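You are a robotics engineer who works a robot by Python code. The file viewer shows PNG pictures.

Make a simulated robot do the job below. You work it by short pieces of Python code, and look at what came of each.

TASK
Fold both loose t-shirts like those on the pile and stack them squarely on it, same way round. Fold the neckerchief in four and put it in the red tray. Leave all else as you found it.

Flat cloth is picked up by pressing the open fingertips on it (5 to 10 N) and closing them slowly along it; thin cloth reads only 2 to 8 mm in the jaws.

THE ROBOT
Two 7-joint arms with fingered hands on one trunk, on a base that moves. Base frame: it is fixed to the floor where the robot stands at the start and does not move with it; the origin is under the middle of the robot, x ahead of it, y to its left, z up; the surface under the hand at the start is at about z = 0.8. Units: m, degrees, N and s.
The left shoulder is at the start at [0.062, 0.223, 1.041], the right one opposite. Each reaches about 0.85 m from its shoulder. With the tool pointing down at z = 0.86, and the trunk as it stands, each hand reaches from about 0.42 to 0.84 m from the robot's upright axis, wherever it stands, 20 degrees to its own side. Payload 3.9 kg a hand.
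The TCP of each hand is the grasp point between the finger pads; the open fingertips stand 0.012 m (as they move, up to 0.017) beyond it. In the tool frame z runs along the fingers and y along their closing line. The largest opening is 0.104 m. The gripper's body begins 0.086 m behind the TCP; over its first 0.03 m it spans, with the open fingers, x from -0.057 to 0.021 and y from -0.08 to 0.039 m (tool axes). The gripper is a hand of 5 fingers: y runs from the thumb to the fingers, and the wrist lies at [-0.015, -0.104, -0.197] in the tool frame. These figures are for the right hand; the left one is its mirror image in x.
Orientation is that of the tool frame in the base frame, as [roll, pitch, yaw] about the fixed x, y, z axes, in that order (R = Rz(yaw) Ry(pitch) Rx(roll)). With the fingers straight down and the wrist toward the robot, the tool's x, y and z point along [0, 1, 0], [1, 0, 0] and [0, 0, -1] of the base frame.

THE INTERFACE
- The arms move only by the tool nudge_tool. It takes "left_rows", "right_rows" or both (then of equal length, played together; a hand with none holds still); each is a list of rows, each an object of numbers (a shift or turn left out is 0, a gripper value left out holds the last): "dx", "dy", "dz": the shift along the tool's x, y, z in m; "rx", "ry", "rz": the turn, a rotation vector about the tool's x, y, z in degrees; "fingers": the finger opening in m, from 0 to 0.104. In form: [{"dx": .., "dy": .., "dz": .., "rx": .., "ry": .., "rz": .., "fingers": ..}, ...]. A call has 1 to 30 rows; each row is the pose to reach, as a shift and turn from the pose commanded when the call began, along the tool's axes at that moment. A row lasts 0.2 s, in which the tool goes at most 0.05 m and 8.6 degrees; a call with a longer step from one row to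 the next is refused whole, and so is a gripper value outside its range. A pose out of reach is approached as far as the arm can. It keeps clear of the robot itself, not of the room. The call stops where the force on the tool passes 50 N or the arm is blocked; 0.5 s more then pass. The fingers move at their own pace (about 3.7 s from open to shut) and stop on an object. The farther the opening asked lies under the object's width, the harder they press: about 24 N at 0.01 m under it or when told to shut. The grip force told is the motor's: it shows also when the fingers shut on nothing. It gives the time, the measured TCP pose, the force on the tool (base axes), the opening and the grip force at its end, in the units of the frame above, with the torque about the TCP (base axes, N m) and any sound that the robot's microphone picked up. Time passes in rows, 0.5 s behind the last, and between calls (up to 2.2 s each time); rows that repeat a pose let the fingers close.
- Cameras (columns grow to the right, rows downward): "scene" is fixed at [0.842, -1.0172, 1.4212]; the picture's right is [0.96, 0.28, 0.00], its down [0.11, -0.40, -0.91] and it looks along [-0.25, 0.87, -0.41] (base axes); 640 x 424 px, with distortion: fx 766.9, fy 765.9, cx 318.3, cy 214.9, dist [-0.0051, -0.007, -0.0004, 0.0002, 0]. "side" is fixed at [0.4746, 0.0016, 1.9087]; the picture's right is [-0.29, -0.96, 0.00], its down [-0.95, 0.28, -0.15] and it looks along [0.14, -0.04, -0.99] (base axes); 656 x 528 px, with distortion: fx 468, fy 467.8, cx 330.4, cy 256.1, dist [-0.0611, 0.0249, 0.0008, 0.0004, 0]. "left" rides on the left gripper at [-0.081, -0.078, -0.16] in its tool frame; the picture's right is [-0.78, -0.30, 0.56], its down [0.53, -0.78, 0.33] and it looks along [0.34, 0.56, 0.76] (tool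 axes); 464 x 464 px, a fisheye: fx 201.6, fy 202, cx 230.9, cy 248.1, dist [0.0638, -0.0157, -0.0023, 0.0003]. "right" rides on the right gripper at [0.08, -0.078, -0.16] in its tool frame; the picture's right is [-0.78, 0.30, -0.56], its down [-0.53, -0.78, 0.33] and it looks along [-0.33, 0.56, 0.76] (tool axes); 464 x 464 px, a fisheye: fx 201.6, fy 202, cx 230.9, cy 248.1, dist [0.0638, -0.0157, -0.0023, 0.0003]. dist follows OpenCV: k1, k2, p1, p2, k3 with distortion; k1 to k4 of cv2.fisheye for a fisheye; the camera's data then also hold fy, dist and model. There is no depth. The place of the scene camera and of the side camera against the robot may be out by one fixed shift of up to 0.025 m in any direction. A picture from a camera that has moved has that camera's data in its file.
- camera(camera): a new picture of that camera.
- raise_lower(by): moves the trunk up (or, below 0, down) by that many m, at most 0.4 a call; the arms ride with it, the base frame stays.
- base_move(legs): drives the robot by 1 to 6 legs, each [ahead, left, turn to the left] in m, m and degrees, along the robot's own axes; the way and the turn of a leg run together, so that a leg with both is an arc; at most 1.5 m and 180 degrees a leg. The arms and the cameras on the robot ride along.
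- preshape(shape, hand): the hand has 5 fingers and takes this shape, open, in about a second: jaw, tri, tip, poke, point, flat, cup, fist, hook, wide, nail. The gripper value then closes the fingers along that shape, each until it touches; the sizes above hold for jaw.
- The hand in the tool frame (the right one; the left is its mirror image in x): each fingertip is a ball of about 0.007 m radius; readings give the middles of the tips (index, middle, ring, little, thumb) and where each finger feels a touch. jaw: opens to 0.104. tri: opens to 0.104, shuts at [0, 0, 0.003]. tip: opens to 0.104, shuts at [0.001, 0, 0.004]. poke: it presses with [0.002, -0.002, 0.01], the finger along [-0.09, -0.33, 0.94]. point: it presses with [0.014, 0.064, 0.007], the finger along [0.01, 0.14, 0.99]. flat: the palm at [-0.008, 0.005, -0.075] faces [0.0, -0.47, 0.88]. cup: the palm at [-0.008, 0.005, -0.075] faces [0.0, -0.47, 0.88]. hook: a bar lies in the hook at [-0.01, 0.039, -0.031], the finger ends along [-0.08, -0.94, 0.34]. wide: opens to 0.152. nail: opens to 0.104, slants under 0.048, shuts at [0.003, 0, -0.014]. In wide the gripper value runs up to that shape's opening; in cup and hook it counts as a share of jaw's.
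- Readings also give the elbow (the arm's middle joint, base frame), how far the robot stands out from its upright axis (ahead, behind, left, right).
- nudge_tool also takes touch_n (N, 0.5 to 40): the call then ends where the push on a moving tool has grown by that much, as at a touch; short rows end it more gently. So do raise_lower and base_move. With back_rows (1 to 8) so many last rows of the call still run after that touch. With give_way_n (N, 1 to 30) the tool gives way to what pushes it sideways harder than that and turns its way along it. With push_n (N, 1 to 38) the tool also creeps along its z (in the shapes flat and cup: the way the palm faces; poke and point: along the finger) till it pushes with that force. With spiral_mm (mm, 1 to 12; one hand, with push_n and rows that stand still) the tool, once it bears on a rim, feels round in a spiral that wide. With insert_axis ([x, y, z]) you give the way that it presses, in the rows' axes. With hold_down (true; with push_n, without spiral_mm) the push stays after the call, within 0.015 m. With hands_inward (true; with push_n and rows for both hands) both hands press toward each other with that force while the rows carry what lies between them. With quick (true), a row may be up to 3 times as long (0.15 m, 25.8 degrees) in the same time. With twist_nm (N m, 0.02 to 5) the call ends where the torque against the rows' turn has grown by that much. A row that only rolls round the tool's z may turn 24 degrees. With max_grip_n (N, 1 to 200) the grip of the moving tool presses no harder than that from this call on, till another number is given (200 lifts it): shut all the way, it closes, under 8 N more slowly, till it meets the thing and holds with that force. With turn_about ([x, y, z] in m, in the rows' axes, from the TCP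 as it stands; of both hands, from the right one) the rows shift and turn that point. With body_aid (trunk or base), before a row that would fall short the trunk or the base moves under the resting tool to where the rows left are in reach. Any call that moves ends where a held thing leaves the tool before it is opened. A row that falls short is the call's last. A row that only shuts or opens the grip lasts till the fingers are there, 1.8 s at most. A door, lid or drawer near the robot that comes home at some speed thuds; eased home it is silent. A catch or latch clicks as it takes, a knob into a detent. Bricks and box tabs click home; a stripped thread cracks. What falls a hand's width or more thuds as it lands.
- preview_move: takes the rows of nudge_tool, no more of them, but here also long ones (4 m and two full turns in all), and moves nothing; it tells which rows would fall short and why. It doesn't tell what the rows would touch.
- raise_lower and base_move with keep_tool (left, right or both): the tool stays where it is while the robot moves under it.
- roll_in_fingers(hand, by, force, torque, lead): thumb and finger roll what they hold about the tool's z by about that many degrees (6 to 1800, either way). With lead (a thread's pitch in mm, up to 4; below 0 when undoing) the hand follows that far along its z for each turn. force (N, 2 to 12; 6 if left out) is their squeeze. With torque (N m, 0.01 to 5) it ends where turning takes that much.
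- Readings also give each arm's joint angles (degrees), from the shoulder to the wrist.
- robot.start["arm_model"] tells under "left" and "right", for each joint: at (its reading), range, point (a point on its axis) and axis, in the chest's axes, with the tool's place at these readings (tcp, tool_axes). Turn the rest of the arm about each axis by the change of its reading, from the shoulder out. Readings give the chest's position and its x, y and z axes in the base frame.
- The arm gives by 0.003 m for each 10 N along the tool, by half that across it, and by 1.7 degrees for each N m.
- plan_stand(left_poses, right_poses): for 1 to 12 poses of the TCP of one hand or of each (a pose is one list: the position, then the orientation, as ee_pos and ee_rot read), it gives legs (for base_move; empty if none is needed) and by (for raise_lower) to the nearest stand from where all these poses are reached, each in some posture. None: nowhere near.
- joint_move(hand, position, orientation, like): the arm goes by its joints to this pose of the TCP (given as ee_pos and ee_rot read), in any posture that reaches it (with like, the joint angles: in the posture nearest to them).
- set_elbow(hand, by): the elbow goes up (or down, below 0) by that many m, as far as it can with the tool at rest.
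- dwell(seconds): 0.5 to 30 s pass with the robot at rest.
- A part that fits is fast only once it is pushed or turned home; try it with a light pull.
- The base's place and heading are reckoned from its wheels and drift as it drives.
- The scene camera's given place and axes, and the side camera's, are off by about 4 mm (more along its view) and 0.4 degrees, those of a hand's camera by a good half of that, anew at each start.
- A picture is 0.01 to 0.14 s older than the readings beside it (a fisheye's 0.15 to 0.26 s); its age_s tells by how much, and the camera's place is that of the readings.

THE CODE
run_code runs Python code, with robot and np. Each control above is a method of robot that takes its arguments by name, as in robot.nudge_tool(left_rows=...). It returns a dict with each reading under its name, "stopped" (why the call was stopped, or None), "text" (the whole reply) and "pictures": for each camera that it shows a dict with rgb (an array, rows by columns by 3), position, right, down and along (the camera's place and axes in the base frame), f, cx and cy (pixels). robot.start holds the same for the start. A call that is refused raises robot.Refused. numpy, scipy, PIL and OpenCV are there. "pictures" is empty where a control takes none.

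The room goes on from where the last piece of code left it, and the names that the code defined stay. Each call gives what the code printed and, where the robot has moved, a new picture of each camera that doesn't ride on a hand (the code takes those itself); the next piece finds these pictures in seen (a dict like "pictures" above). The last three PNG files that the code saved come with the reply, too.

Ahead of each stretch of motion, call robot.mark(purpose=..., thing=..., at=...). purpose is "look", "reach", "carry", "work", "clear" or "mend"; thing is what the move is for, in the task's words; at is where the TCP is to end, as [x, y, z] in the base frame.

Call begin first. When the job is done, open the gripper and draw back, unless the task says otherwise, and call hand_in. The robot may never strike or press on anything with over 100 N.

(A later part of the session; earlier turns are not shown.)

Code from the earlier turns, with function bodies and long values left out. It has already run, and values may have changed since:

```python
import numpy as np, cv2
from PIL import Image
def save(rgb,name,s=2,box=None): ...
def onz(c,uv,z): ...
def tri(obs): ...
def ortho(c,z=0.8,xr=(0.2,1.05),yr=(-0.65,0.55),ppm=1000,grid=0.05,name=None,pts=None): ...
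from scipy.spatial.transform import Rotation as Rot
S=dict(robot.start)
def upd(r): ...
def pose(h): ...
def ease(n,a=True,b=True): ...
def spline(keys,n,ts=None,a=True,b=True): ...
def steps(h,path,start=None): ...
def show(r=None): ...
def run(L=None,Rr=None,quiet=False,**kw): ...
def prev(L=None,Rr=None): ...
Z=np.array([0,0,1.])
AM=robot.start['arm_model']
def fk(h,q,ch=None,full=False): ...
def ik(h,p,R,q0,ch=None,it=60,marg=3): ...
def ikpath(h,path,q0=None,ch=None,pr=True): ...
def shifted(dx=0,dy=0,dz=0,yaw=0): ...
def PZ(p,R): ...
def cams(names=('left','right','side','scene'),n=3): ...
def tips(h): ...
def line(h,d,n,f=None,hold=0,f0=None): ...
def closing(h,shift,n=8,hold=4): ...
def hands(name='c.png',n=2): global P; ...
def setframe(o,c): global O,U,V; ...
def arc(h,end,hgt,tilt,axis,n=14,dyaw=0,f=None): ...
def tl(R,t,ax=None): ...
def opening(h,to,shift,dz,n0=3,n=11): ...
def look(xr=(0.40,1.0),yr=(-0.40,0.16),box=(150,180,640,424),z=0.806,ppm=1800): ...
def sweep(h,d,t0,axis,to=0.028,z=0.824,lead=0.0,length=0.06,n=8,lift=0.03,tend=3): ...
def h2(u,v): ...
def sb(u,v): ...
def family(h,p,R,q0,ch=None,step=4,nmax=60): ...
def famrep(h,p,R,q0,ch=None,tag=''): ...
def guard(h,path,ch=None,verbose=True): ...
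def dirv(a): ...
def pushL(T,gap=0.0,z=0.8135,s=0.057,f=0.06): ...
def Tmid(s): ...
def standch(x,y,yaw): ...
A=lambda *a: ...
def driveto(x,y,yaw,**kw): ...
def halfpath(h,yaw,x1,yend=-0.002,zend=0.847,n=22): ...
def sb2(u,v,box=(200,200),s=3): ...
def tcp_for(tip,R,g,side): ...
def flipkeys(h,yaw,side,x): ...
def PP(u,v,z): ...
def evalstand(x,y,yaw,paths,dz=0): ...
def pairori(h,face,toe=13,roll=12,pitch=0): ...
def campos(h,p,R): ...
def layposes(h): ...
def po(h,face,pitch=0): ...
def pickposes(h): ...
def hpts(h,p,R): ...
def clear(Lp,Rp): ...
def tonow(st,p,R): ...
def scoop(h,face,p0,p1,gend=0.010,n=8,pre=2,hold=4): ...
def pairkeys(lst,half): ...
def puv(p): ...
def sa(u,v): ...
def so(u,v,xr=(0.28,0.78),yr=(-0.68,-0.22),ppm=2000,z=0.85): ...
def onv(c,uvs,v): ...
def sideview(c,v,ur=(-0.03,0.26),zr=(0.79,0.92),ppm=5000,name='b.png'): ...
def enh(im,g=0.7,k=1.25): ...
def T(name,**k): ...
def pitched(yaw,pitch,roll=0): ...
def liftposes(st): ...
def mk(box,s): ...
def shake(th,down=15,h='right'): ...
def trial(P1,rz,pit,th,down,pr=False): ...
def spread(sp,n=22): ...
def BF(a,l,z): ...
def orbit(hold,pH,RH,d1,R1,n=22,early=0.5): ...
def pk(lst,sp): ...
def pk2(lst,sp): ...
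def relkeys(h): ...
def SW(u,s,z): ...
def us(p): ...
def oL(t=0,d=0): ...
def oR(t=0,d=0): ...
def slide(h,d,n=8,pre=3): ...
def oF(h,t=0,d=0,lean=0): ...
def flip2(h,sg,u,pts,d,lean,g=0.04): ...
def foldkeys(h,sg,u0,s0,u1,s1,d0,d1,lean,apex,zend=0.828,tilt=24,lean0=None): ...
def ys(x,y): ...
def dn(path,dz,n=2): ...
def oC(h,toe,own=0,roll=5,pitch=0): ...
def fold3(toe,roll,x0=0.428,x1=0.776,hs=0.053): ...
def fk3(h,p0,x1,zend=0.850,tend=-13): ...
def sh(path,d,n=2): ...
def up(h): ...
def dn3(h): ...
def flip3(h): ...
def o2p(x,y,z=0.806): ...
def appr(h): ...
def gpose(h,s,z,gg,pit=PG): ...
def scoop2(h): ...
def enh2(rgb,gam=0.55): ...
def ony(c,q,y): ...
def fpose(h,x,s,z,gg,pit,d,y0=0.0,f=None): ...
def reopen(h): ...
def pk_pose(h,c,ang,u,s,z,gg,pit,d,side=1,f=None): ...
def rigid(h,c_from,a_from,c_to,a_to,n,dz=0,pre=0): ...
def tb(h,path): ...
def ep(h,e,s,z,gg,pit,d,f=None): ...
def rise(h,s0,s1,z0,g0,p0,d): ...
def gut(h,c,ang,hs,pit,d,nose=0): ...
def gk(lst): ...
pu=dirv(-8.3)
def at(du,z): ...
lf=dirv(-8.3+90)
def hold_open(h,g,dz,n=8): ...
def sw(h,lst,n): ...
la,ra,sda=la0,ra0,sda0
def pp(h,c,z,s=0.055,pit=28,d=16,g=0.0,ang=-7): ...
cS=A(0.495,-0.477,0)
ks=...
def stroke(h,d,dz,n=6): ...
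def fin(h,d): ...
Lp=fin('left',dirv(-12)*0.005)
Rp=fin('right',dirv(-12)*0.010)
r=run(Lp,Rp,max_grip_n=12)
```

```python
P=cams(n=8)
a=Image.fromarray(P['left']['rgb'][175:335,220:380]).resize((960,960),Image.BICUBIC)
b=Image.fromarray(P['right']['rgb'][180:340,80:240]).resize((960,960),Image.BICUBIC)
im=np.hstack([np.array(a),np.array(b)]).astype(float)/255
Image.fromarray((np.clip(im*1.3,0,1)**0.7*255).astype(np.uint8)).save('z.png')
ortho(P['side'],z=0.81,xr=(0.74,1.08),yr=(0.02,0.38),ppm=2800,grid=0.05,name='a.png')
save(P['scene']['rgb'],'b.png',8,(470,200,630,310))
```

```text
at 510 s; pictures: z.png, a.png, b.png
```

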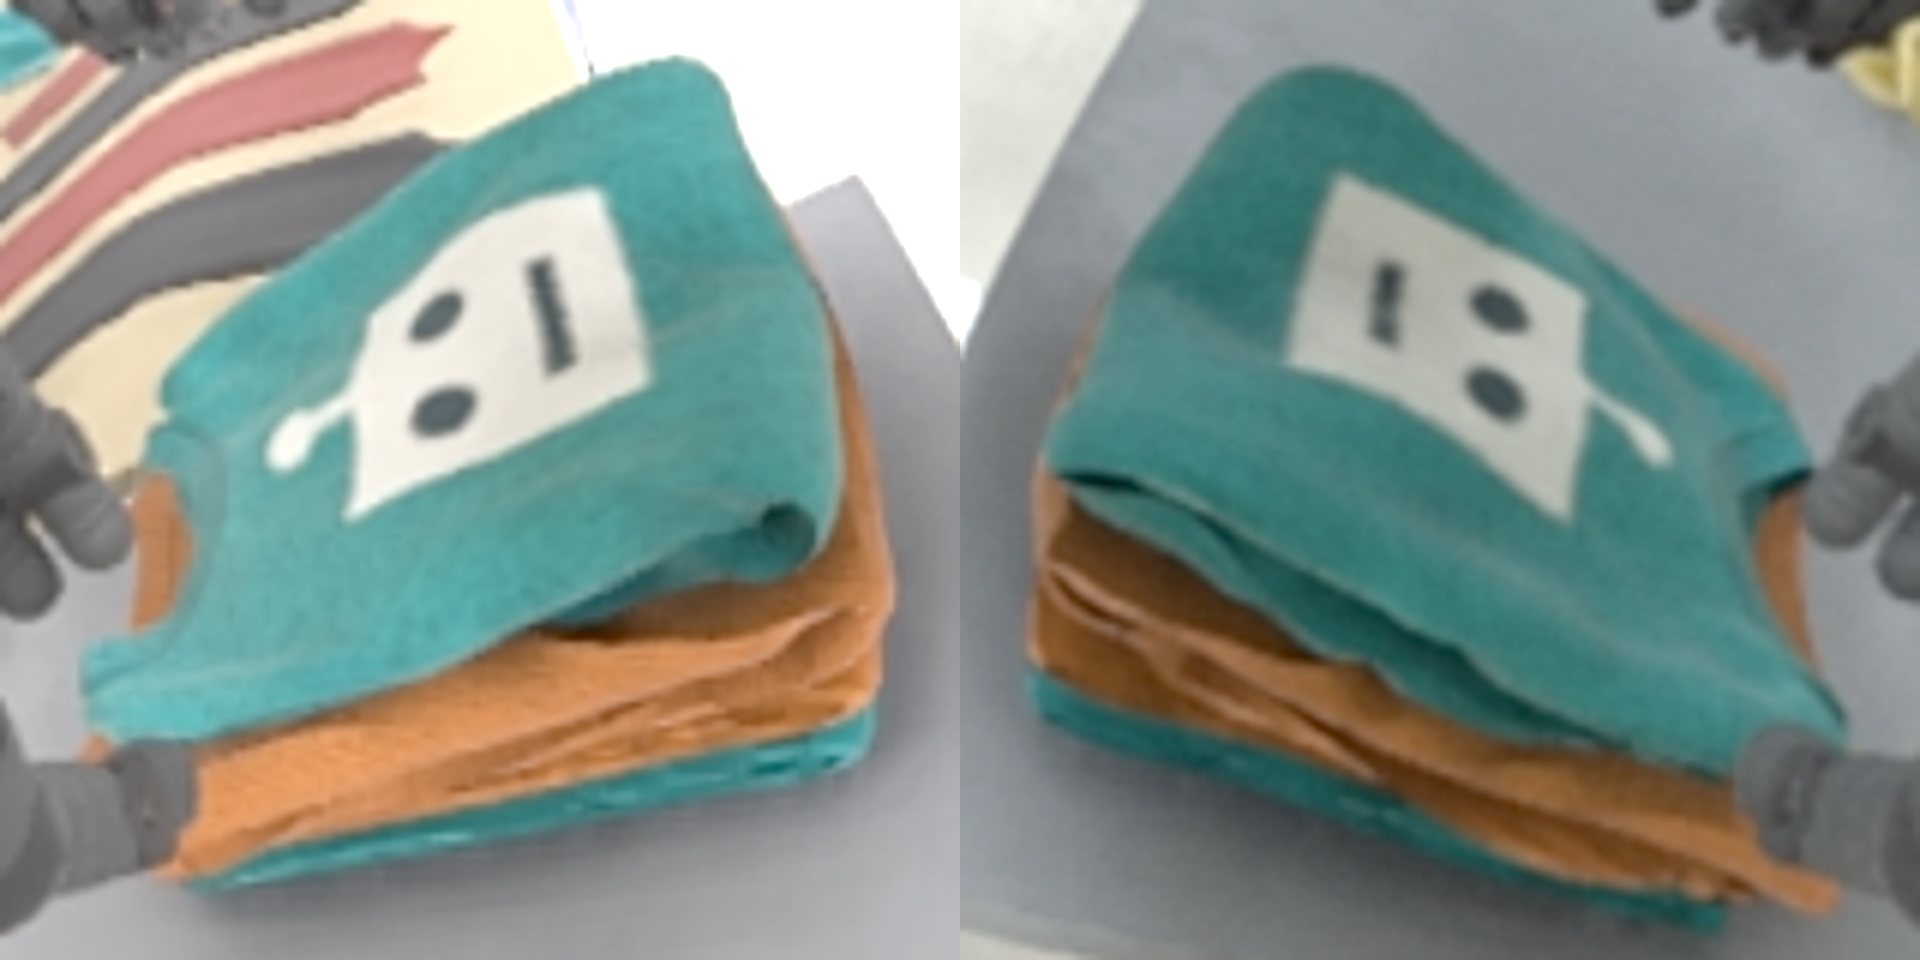

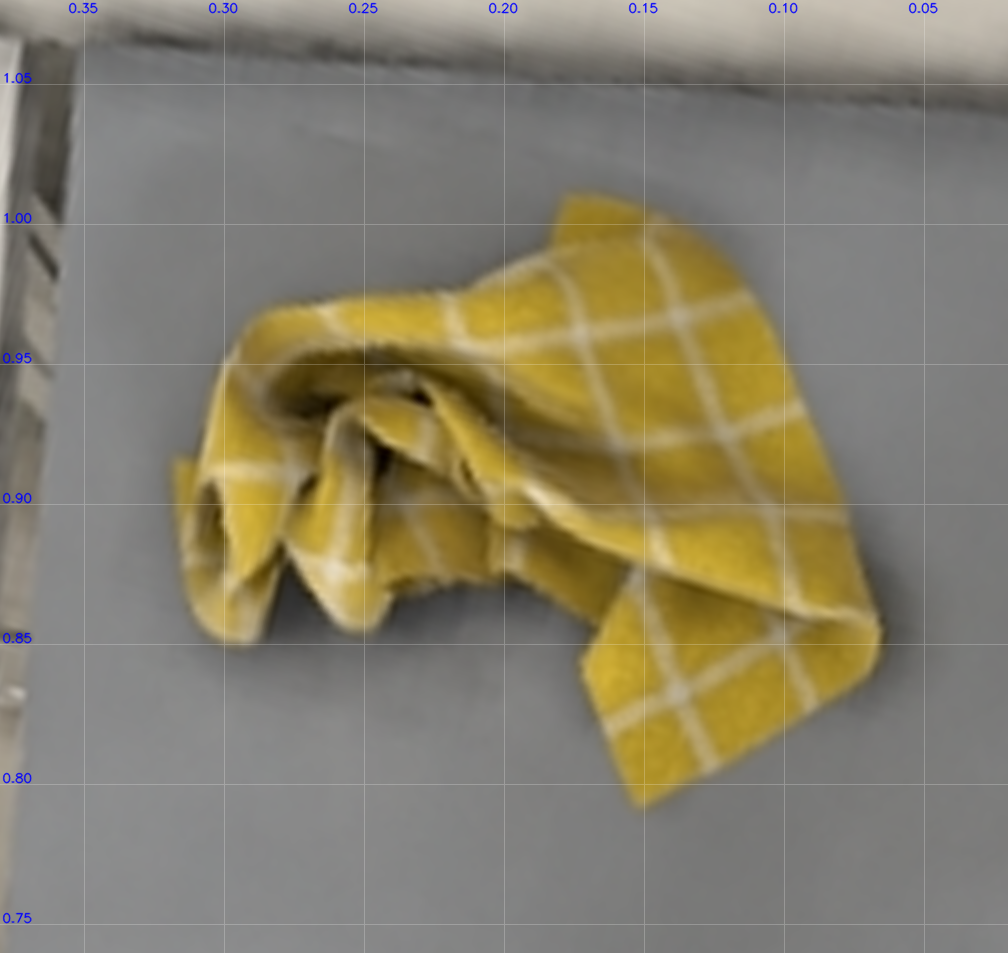

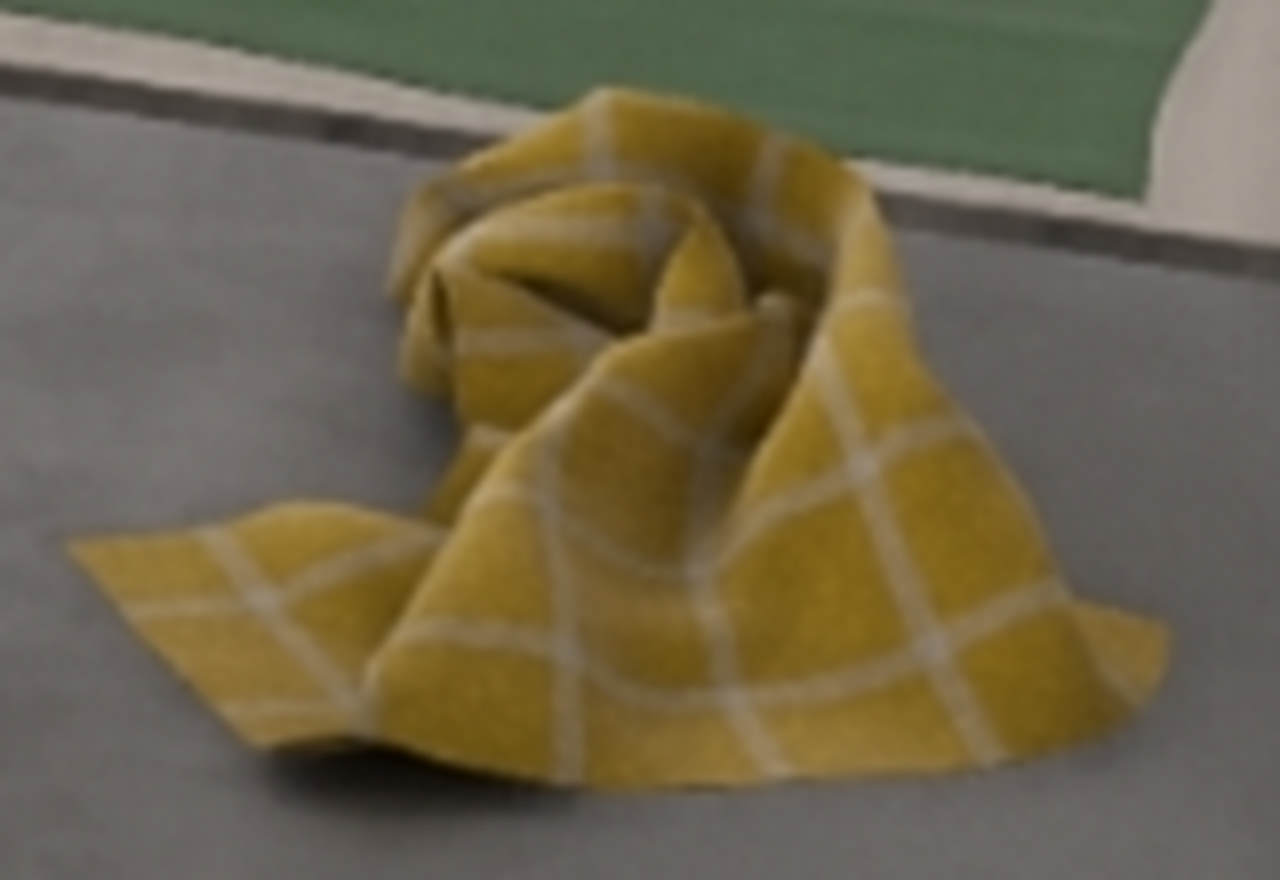

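```python
sca=mk((470,200,630,310),8)
def tri2(name,o,sc,z=0.81):
    X,e=tri([(P['side'],o2p(o[0],o[1],z)),(P['scene'],sca(*sc))]); print(name,np.round(X,3),np.round(e,1)); return X
oa=lambda u,v:(1.08-v/2800,0.38-u/2800)
C1=tri2('C1',oa(640,808),(66,545)); C2=tri2('C2',oa(565,193),(1170,625))
tri2('x11',oa(680,692),(262,603)); tri2('e1',oa(712,772),(125,610)); tri2('e2',oa(815,708),(225,712)); tri2('f1',oa(608,730),(210,530)); tri2('hump',oa(582,660),(300,503)); tri2('fold',oa(868,675),(262,750))
print(S['robot x, y, heading'])
ax=-5
b=S['robot x, y, heading']
# poses after the drive, mapped back to the present stand
B1=(0.16,0.03,-5)
def back(p,R,B=None):
    B=B or B1; b=S['robot x, y, heading']; Tq=Rot.from_euler('z',b[2]-B[2],degrees=True)
    return (A(b[0],b[1],0)+Tq.apply(np.asarray(p)-A(B[0],B[1],0)),Tq*R)
Lh=back(A(0.66,0.20,0.99),pitched(-20,12)); Rh=back(A(0.57,-0.20,1.02),pitched(35,15))
print(Lh[0],Rh[0])
Lp=spline([(*pose('left'),None),(*Lh,0.04)],16); Rp=spline([(*pose('right'),None),(*Rh,0.04)],16)
print(steps('left',Lp),steps('right',Rp),clear(Lp,Rp).min())
o=ikpath('right',Rp[::3]+[Rp[-1]]); o=ikpath('left',Lp[::3]+[Lp[-1]])
```

```text
C1 [0.792 0.152 0.809] [[-0.1 -0.1]
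 [-0.2 -0. ]]
C2 [1.012 0.178 0.809] [[-0.  -0.1]
 [-0.1  0. ]]
x11 [0.833 0.137 0.809] [[-0. -0.]
 [-0. -0.]]
e1 [0.805 0.126 0.809] [[-0.2 -0.4]
 [-0.6  0.1]]
e2 [0.828 0.089 0.81 ] [[-0.2 -0.3]
 [-0.5  0.1]]
f1 [0.82  0.163 0.811] [[-0.2 -0.3]
 [-0.5  0.1]]
hump [0.84  0.171 0.817] [[ 0.4  0.7]
 [ 1.1 -0.3]]
fold [0.837 0.07  0.814] [[ 0.1  0.2]
 [ 0.3 -0.1]]
[-0.0153, -0.4633, -3.5]
[ 0.4801 -0.2803  0.99  ] [ 0.4006 -0.6825  1.02  ]
[np.float64(0.006183686492058185), np.float64(4.816215429289537)] [np.float64(0.008812285869013172), np.float64(2.4247392958050953)] 0.176
right [ 0.448 -0.596  0.965] [ 116   51 -132  107   -5   19   93] err 0.000 0 elb [ 0.18 -0.94  1.23]
right [ 0.44  -0.611  0.975] [ 123   53 -137  112   -9   14  102] err 0.000 0 elb [ 0.17 -0.95  1.25]
right [ 0.428 -0.631  0.988] [ 132   55 -144  117  -27    9  125] err 0.000 0 elb [ 0.14 -0.96  1.27]
right [ 0.417 -0.652  1.001] [ 136   60 -144  121  -68   13  169] err 0.002 1 elb [ 0.11 -0.97  1.27]
right [ 0.406 -0.672  1.013] [ 140   65 -144  121  -67   20  169] err 0.011 5 elb [ 0.09 -0.99  1.26]
right [ 0.401 -0.682  1.02 ] [ 142   68 -144  121  -66   24  169] err 0.016 8 elb [ 0.07 -0.99  1.25]
right [ 0.401 -0.682  1.02 ] [ 142   68 -144  121  -66   24  169] err 0.016 8 elb [ 0.07 -0.99  1.25]
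left [ 0.48  -0.354  0.96 ] [ 57  51 -50  96 112 -57 -49] err 0.000 0 elb [ 0.22 -0.01  1.04]
left [ 0.48  -0.341  0.966] [ 58  57 -52 104 104 -49 -34] err 0.000 0 elb [0.2  0.01 1.06]
left [ 0.48  -0.324  0.973] [ 60  62 -56 112  87 -44  -8] err 0.000 0 elb [0.19 0.03 1.08]
left [ 0.48  -0.306  0.98 ] [ 62  64 -57 119  68 -49  18] err 0.000 0 elb [0.18 0.04 1.09]
left [ 0.48  -0.289  0.986] [ 64  63 -56 123  55 -61  38] err 0.000 0 elb [0.19 0.03 1.09]
left [ 0.48 -0.28  0.99] [ 65  62 -56 125  50 -68  46] err 0.000 0 elb [0.19 0.03 1.09]
left [ 0.48 -0.28  0.99] [ 65  62 -56 125  50 -68  46] err 0.000 0 elb [0.19 0.03 1.09]
at 510 s; pictures: none, as the robot has not moved
```

```python
Rh=back(A(0.58,-0.22,1.04),pitched(45,15))
q0=np.array(S['right_joint angles'])
for seed in ([65,62,-56,120,70,-55,20],[60,50,-50,110,80,-50,0]):
    q,ep,er,pts=ik('right',Rh[0],Rh[1],np.array(seed,float),None)
    for _ in range(5): q,ep,er,pts=ik('right',Rh[0],Rh[1],q,None)
    print(np.round(q),ep,er,np.round(pts[3],2))
qR=q
for s in np.linspace(0,1,11):
    p,Rt=fk('right',q0+(qR-q0)*s,None); print(round(s,1),np.round(p,3),np.round(Rt[:,2],2))
print(Rh[0]); print(AM['right']['range'])
```

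```text
[ 67.  72. -51. 119.  95. -55.  -6.] 0.0002131054952344184 0.045326360118698776 [ 0.09 -1.    1.12]
[ 61.  70. -43. 119.  93. -58.  -6.] 2.7134300611881292e-05 0.004819111541716086 [ 0.09 -1.    1.1 ]
0.0 [ 0.447 -0.594  0.965] [ 0.16  0.38 -0.91]
0.1 [ 0.473 -0.576  0.996] [ 0.29  0.46 -0.84]
0.2 [ 0.496 -0.575  1.023] [ 0.4   0.48 -0.78]
0.3 [ 0.514 -0.585  1.042] [ 0.48  0.46 -0.75]
0.4 [ 0.525 -0.603  1.052] [ 0.52  0.41 -0.75]
0.5 [ 0.527 -0.625  1.054] [ 0.52  0.35 -0.78]
0.6 [ 0.52  -0.646  1.051] [ 0.48  0.3  -0.82]
0.7 [ 0.503 -0.665  1.046] [ 0.42  0.26 -0.87]
0.8 [ 0.479 -0.681  1.041] [ 0.34  0.23 -0.91]
0.9 [ 0.448 -0.693  1.039] [ 0.26  0.21 -0.94]
1.0 [ 0.411 -0.702  1.04 ] [ 0.18  0.19 -0.97]
[ 0.4111 -0.7022  1.04  ]
[[-66.0, 170.0], [-23.0, 147.0], [-147.0, 147.0], [2.0, 144.0], [-164.0, 164.0], [-115.0, 115.0], [-172.0, 172.0]]
at 510 s; pictures: none, as the robot has not moved
```

```python
robot.mark(purpose='clear',thing='pile of t-shirts',at=[float(x) for x in Rh[0]])
r=upd(robot.joint_move(hand='right',position=[float(x) for x in Rh[0]],orientation=[float(x) for x in Rh[1].as_euler('xyz',degrees=True)],like=[float(x) for x in qR])); show(r)
if not r.get('stopped'):
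    robot.mark(purpose='reach',thing='neckerchief',at=[0.66,0.125,0.96])
    r=driveto(*B1)
print(S['chest position'])
```

```text
left [ 0.4796 -0.3555  0.96  ] [155.8, 0.2, 9.4] F [0.0, -0.3, -0.1] gap 0.0299 grip 0.1 q [57.1, 51.0, -49.9, 96.2, 113.1, -57.7, -50.5]
right [ 0.4103 -0.7016  1.0402] [165.1, -0.1, 136.6] F [-0.3, -0.2, 0.3] gap 0.0299 grip 0.1 q [61.1, 70.0, -43.1, 119.5, 93.8, -57.7, -5.8]
left [0.6622 0.126  0.9598] [155.8, 0.2, 7.5] F [-0.2, 0.0, -0.1] gap 0.0299 grip 0.0 q [57.1, 51.0, -49.9, 96.1, 113.1, -57.7, -50.5]
right [ 0.5822 -0.2178  1.0401] [165.1, -0.1, 134.7] F [-0.3, 0.1, 0.3] gap 0.0299 grip 0.0 q [61.1, 69.9, -43.2, 119.4, 93.8, -57.8, -5.9]
base [0.1638, 0.0331, -5.8] elbows [0.416, 0.481, 1.041] [0.251, -0.501, 1.104]
[0.1491, 0.037, 1.1594]
at 518 s; pictures: scene, side
```

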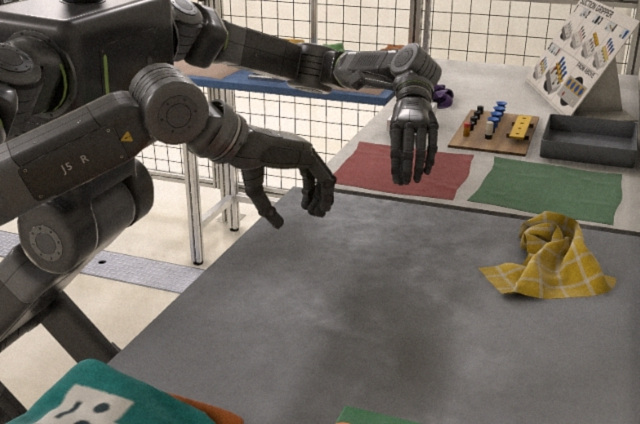

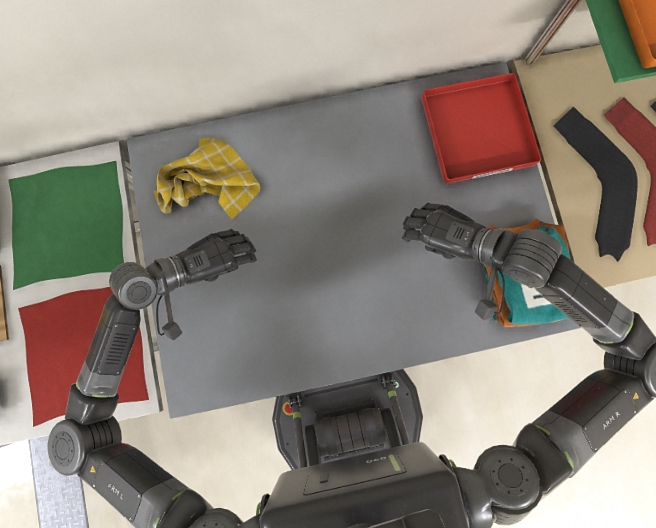

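```python
g=0.032
RL=pitched(-18,0)
tipL=A(0.792,0.152,0)-dirv(-18)*0.010
hov=tcp_for(tipL+Z*0.855-dirv(-18)*0.01,RL,g,-1)
Lk=[(A(0.74,0.14,0.92),pitched(-35,8),g),(hov,RL,g)]
Lp=spline([(*pose('left'),None)]+Lk,14)
print(steps('left',Lp)); guard('left',Lp); prev(Lp)
robot.mark(purpose='reach',thing='near corner of the neckerchief',at=[float(x) for x in hov])
r=run(Lp)
look(xr=(0.70,1.06),yr=(0.0,0.38),box=(440,170,640,330),z=0.81,ppm=2400)
```

```text
[np.float64(0.025355265830273553), np.float64(5.996385213143816)]
left margins [102  58  79  41  52  54 123] elbow z>=1.04 wrist z>=1.06 err 0.000 end q [ 68  35 -68  81  50 -61  33]
every row is in reach
left fingertips at the last pose, as now bent (base frame): [[0.815, 0.138, 0.855], [0.82, 0.154, 0.855], [0.826, 0.17, 0.859], [0.831, 0.183, 0.871], [0.774, 0.158, 0.856]]
left [0.7953 0.1505 0.8589] [-180.0, 0.1, 71.9] F [0.2, 0.1, -0.3] gap 0.032 grip 0.0 q [66.4, 35.1, -65.8, 81.4, 48.8, -62.0, 32.3]
right [ 0.582  -0.2186  1.04  ] [165.1, -0.2, 134.8] F [-0.4, -0.2, 0.0] gap 0.0299 grip 0.1 q [61.0, 70.0, -43.2, 119.5, 93.8, -57.7, -5.9]
at 521 s; pictures: scene, side, c.png, a.png, b.png
```

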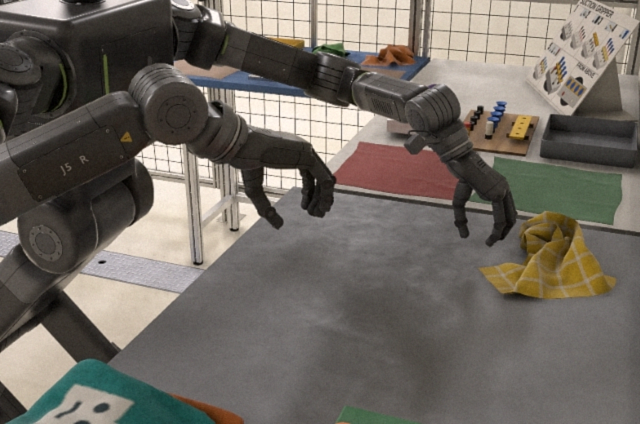

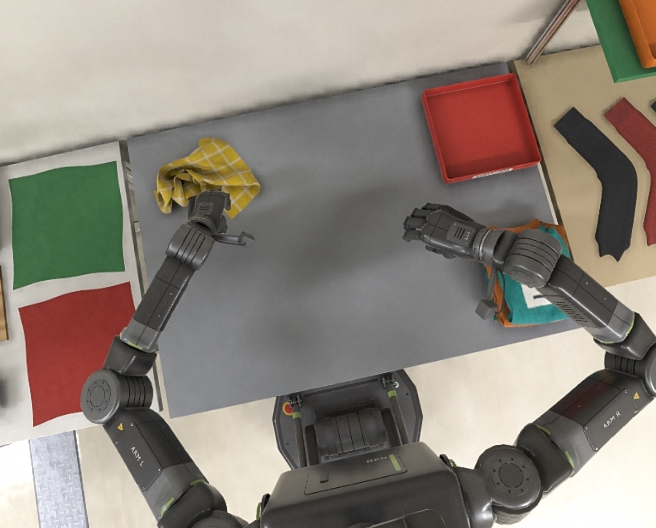

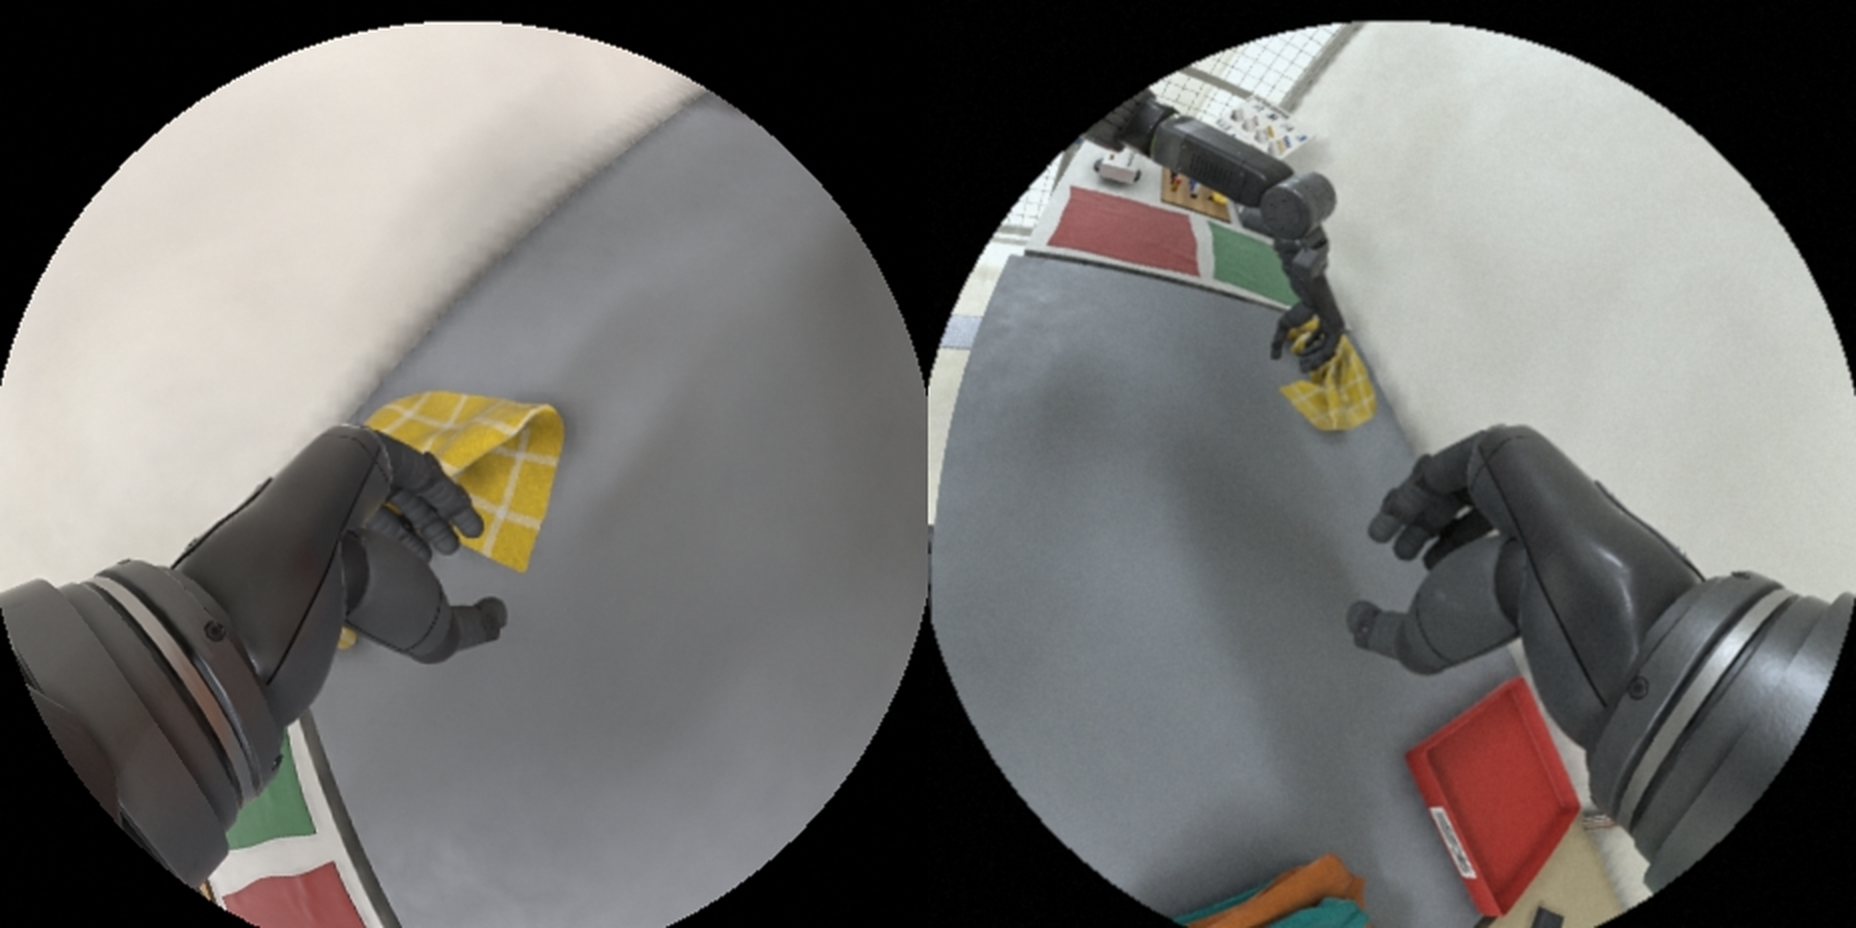

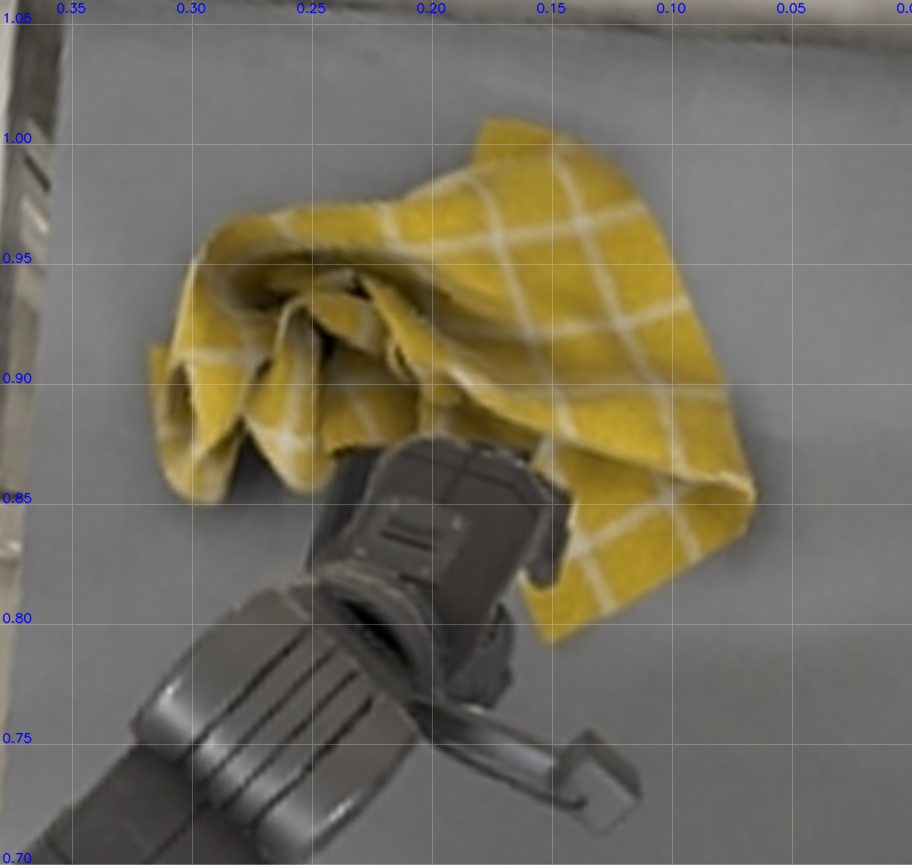

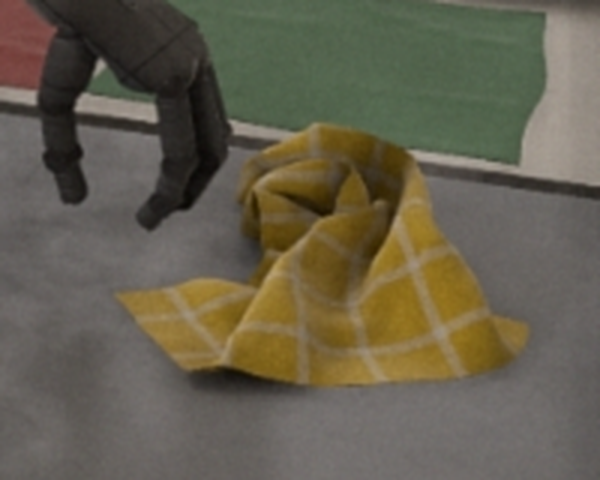

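```python
print(la(525,572),ra(1280,388))
for z in (0.805,0.809): print(np.round(onz(P['left'],[la(526,572),la(537,520),la(551,466),la(487,556),la(504,512)],z),4))
T('C1',l=(526,572),r=(1280,387))
print(tips('left'))
```

```text
(262.25, 285.75) (175.75, 193.75)
[[0.7985 0.1418 0.805 ]
 [0.8168 0.1153 0.805 ]
 [0.8351 0.0847 0.805 ]
 [0.826  0.1536 0.805 ]
 [0.8387 0.1263 0.805 ]]
[[0.7966 0.141  0.809 ]
 [0.8146 0.115  0.809 ]
 [0.8325 0.085  0.809 ]
 [0.8236 0.1526 0.809 ]
 [0.8361 0.1258 0.809 ]]
C1 [0.797 0.142 0.807] [array([0.2, 0.6]), array([0.2, 0.1])]
[[0.8151 0.1372 0.8548]
 [0.8201 0.1531 0.8545]
 [0.827  0.1699 0.8588]
 [0.833  0.1837 0.8703]
 [0.7726 0.1586 0.8556]]
at 521 s; pictures: none, as the robot has not moved
```

```python
C1h=A(0.797,0.1415,0)
tp=C1h-dirv(-18)*0.009-dirv(72)*0.002+Z*0.816
tg=tcp_for(tp,RL,g,-1)
Lp=spline([(*pose('left'),None),(tg+Z*0.012,RL,None),(tg,RL,None)],6)
robot.mark(purpose='reach',thing='near corner of the neckerchief',at=[float(x) for x in tg])
r=run(Lp,quiet=True)
p,R=pose('left')
r=run([(p,R,None)]*4+closing('left',0.011,8,3),push_n=7,max_grip_n=12)
print(tips('left'))
look(xr=(0.70,1.06),yr=(0.0,0.38),box=(440,170,640,330),z=0.81,ppm=2400)
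```

```text
left [0.821  0.1313 0.8126] [179.9, 0.2, 71.8] F [-1.6, 0.0, 6.1] gap 0.0 grip 12.0 q [64.5, 27.8, -66.5, 68.5, 47.0, -55.3, 28.5]
right [ 0.5812 -0.219   1.0401] [165.0, -0.1, 134.7] F [-0.2, -0.1, 0.2] gap 0.0299 grip 0.2 q [61.0, 70.0, -43.2, 119.4, 93.8, -57.7, -5.9]
[[0.8231 0.1242 0.8079]
 [0.8239 0.1427 0.8091]
 [0.8297 0.1582 0.8127]
 [0.8364 0.1705 0.8249]
 [0.8185 0.133  0.8089]]
at 527 s; pictures: scene, side, c.png, a.png, b.png
```

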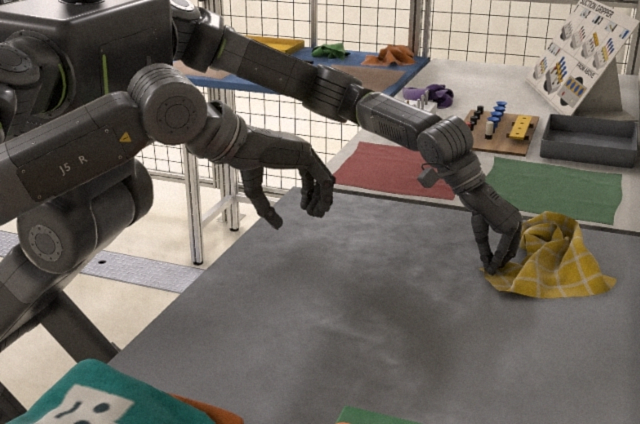

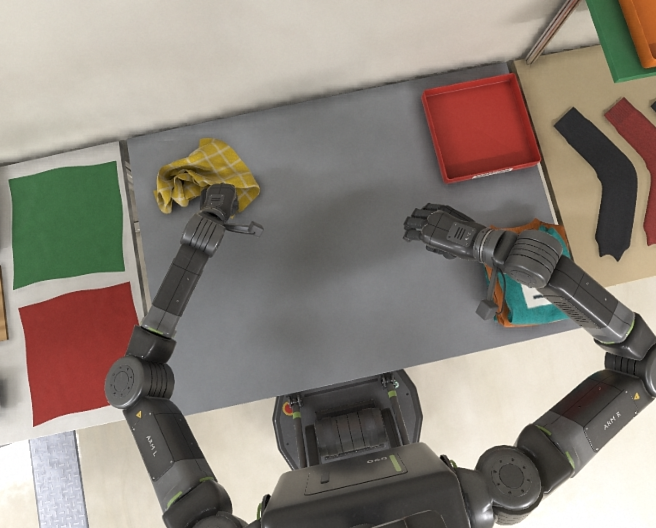

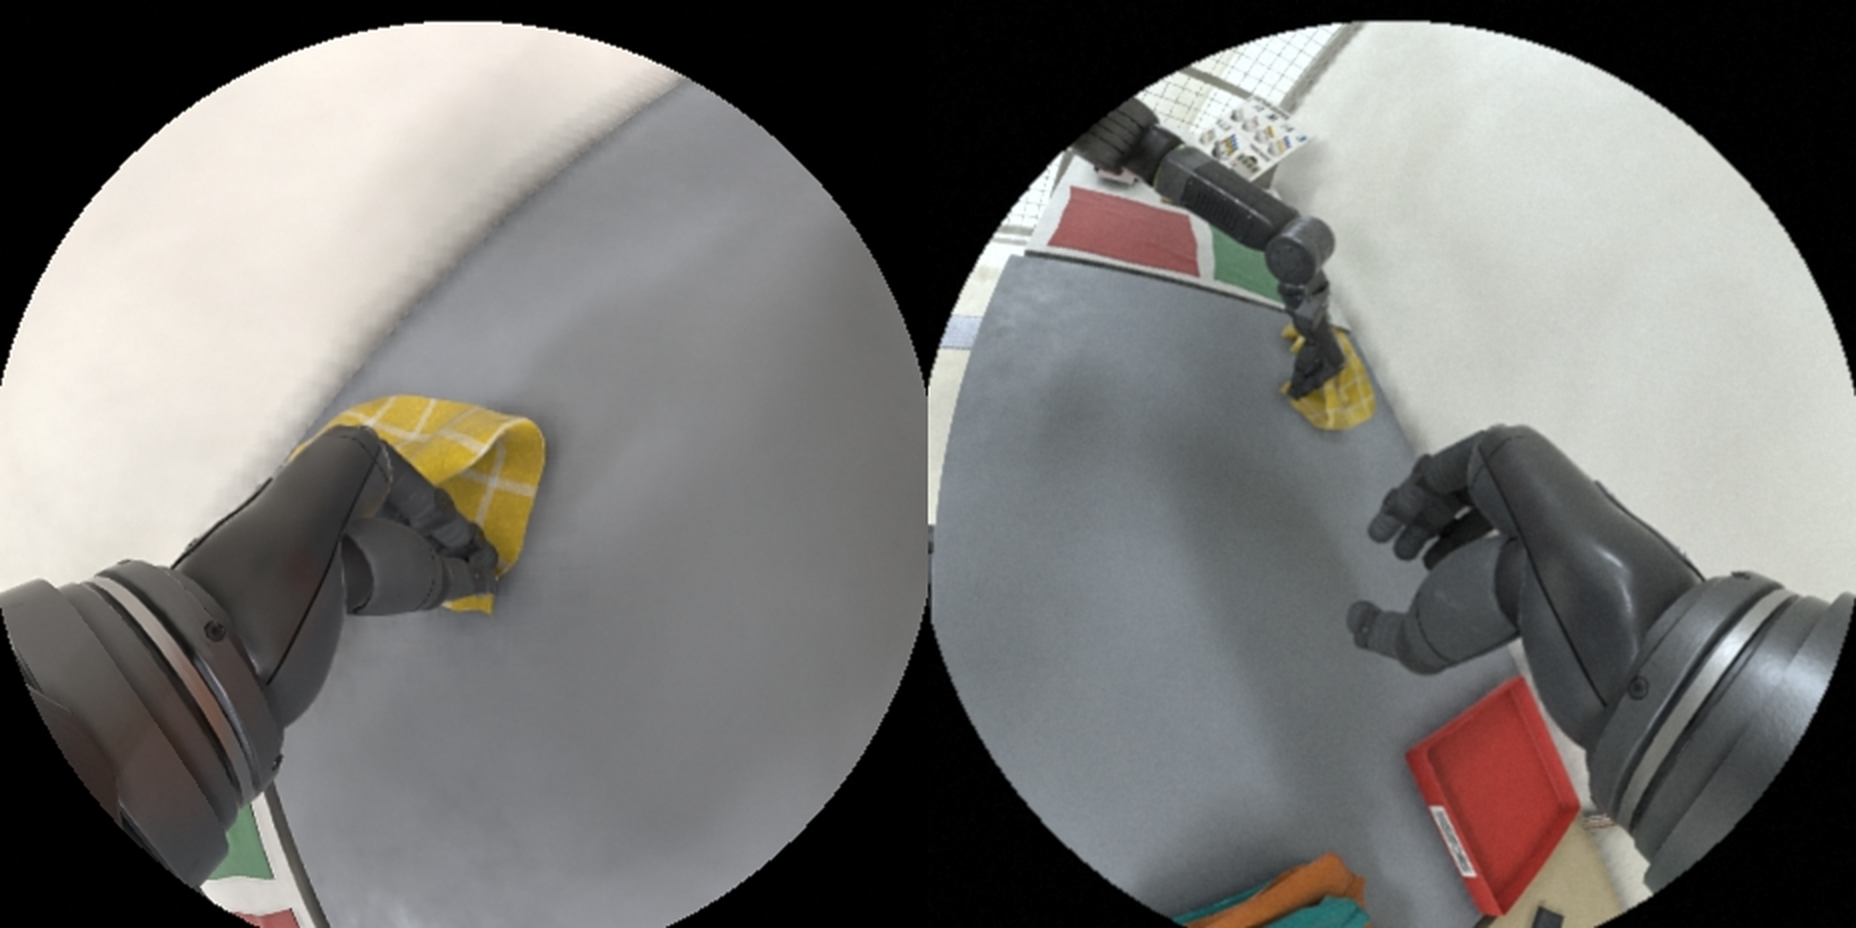

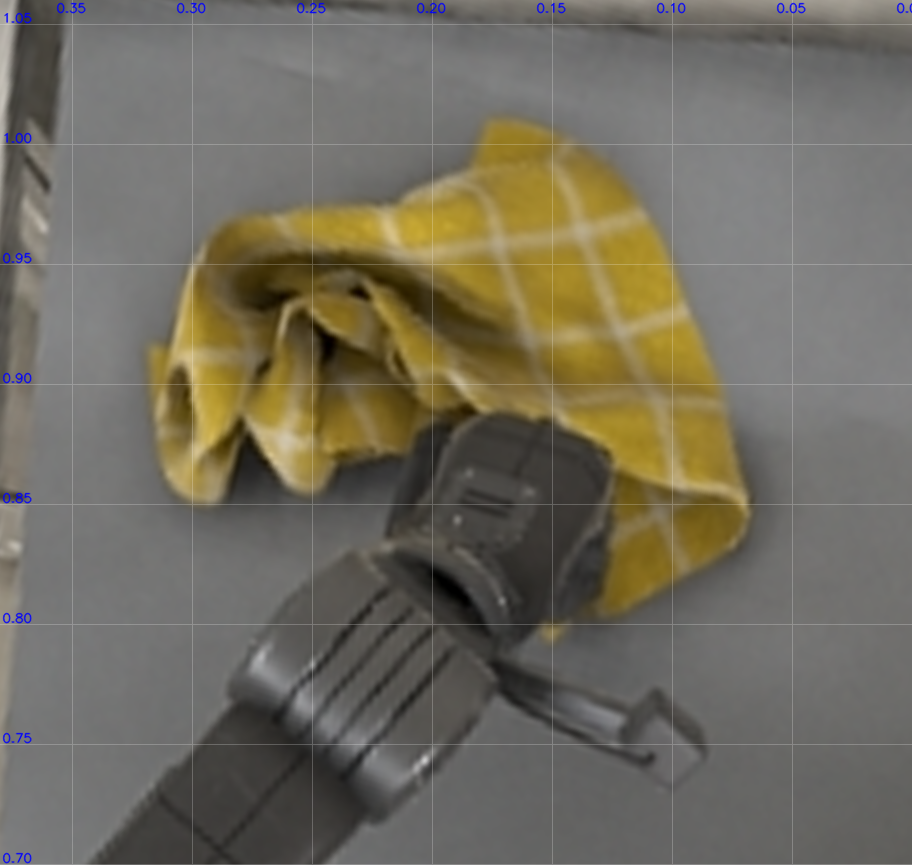

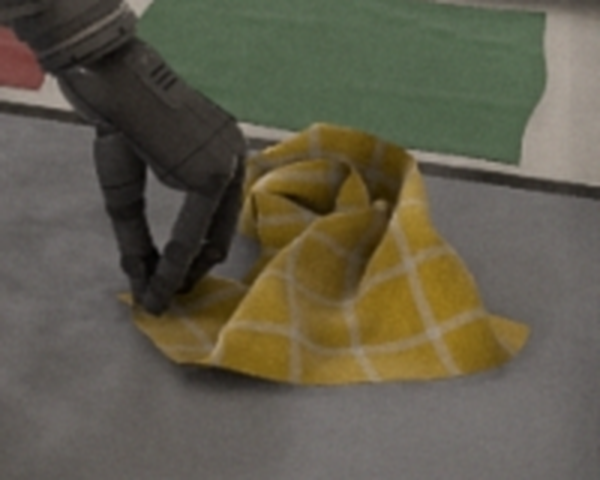

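```python
p,R=pose('left')
Lp=spline([(p,R,None),(p+Z*0.018,R,None),(p+Z*0.04-dirv(-18)*0.02,R,None)],6)
robot.mark(purpose='carry',thing='neckerchief, to the middle of the table',at=[float(x) for x in Lp[-1][0]])
r=run(Lp)
print(tips('left'))
look(xr=(0.70,1.06),yr=(0.0,0.38),box=(440,170,640,330),z=0.81,ppm=2400)
```

```text
left [0.8023 0.1384 0.8481] [180.0, 0.1, 72.0] F [0.0, 0.1, -0.1] gap 0.0 grip 3.0 q [65.5, 32.2, -65.0, 78.1, 47.2, -61.4, 31.6]
right [ 0.5822 -0.2187  1.0398] [165.1, -0.2, 134.7] F [-0.4, 0.0, 0.4] gap 0.0299 grip 0.0 q [61.0, 70.0, -43.2, 119.5, 93.8, -57.7, -5.9]
[[0.8037 0.1309 0.8438]
 [0.8088 0.148  0.8434]
 [0.8148 0.1638 0.8487]
 [0.8216 0.1763 0.86  ]
 [0.7978 0.1403 0.8445]]
at 529 s; pictures: scene, side, c.png, a.png, b.png
```

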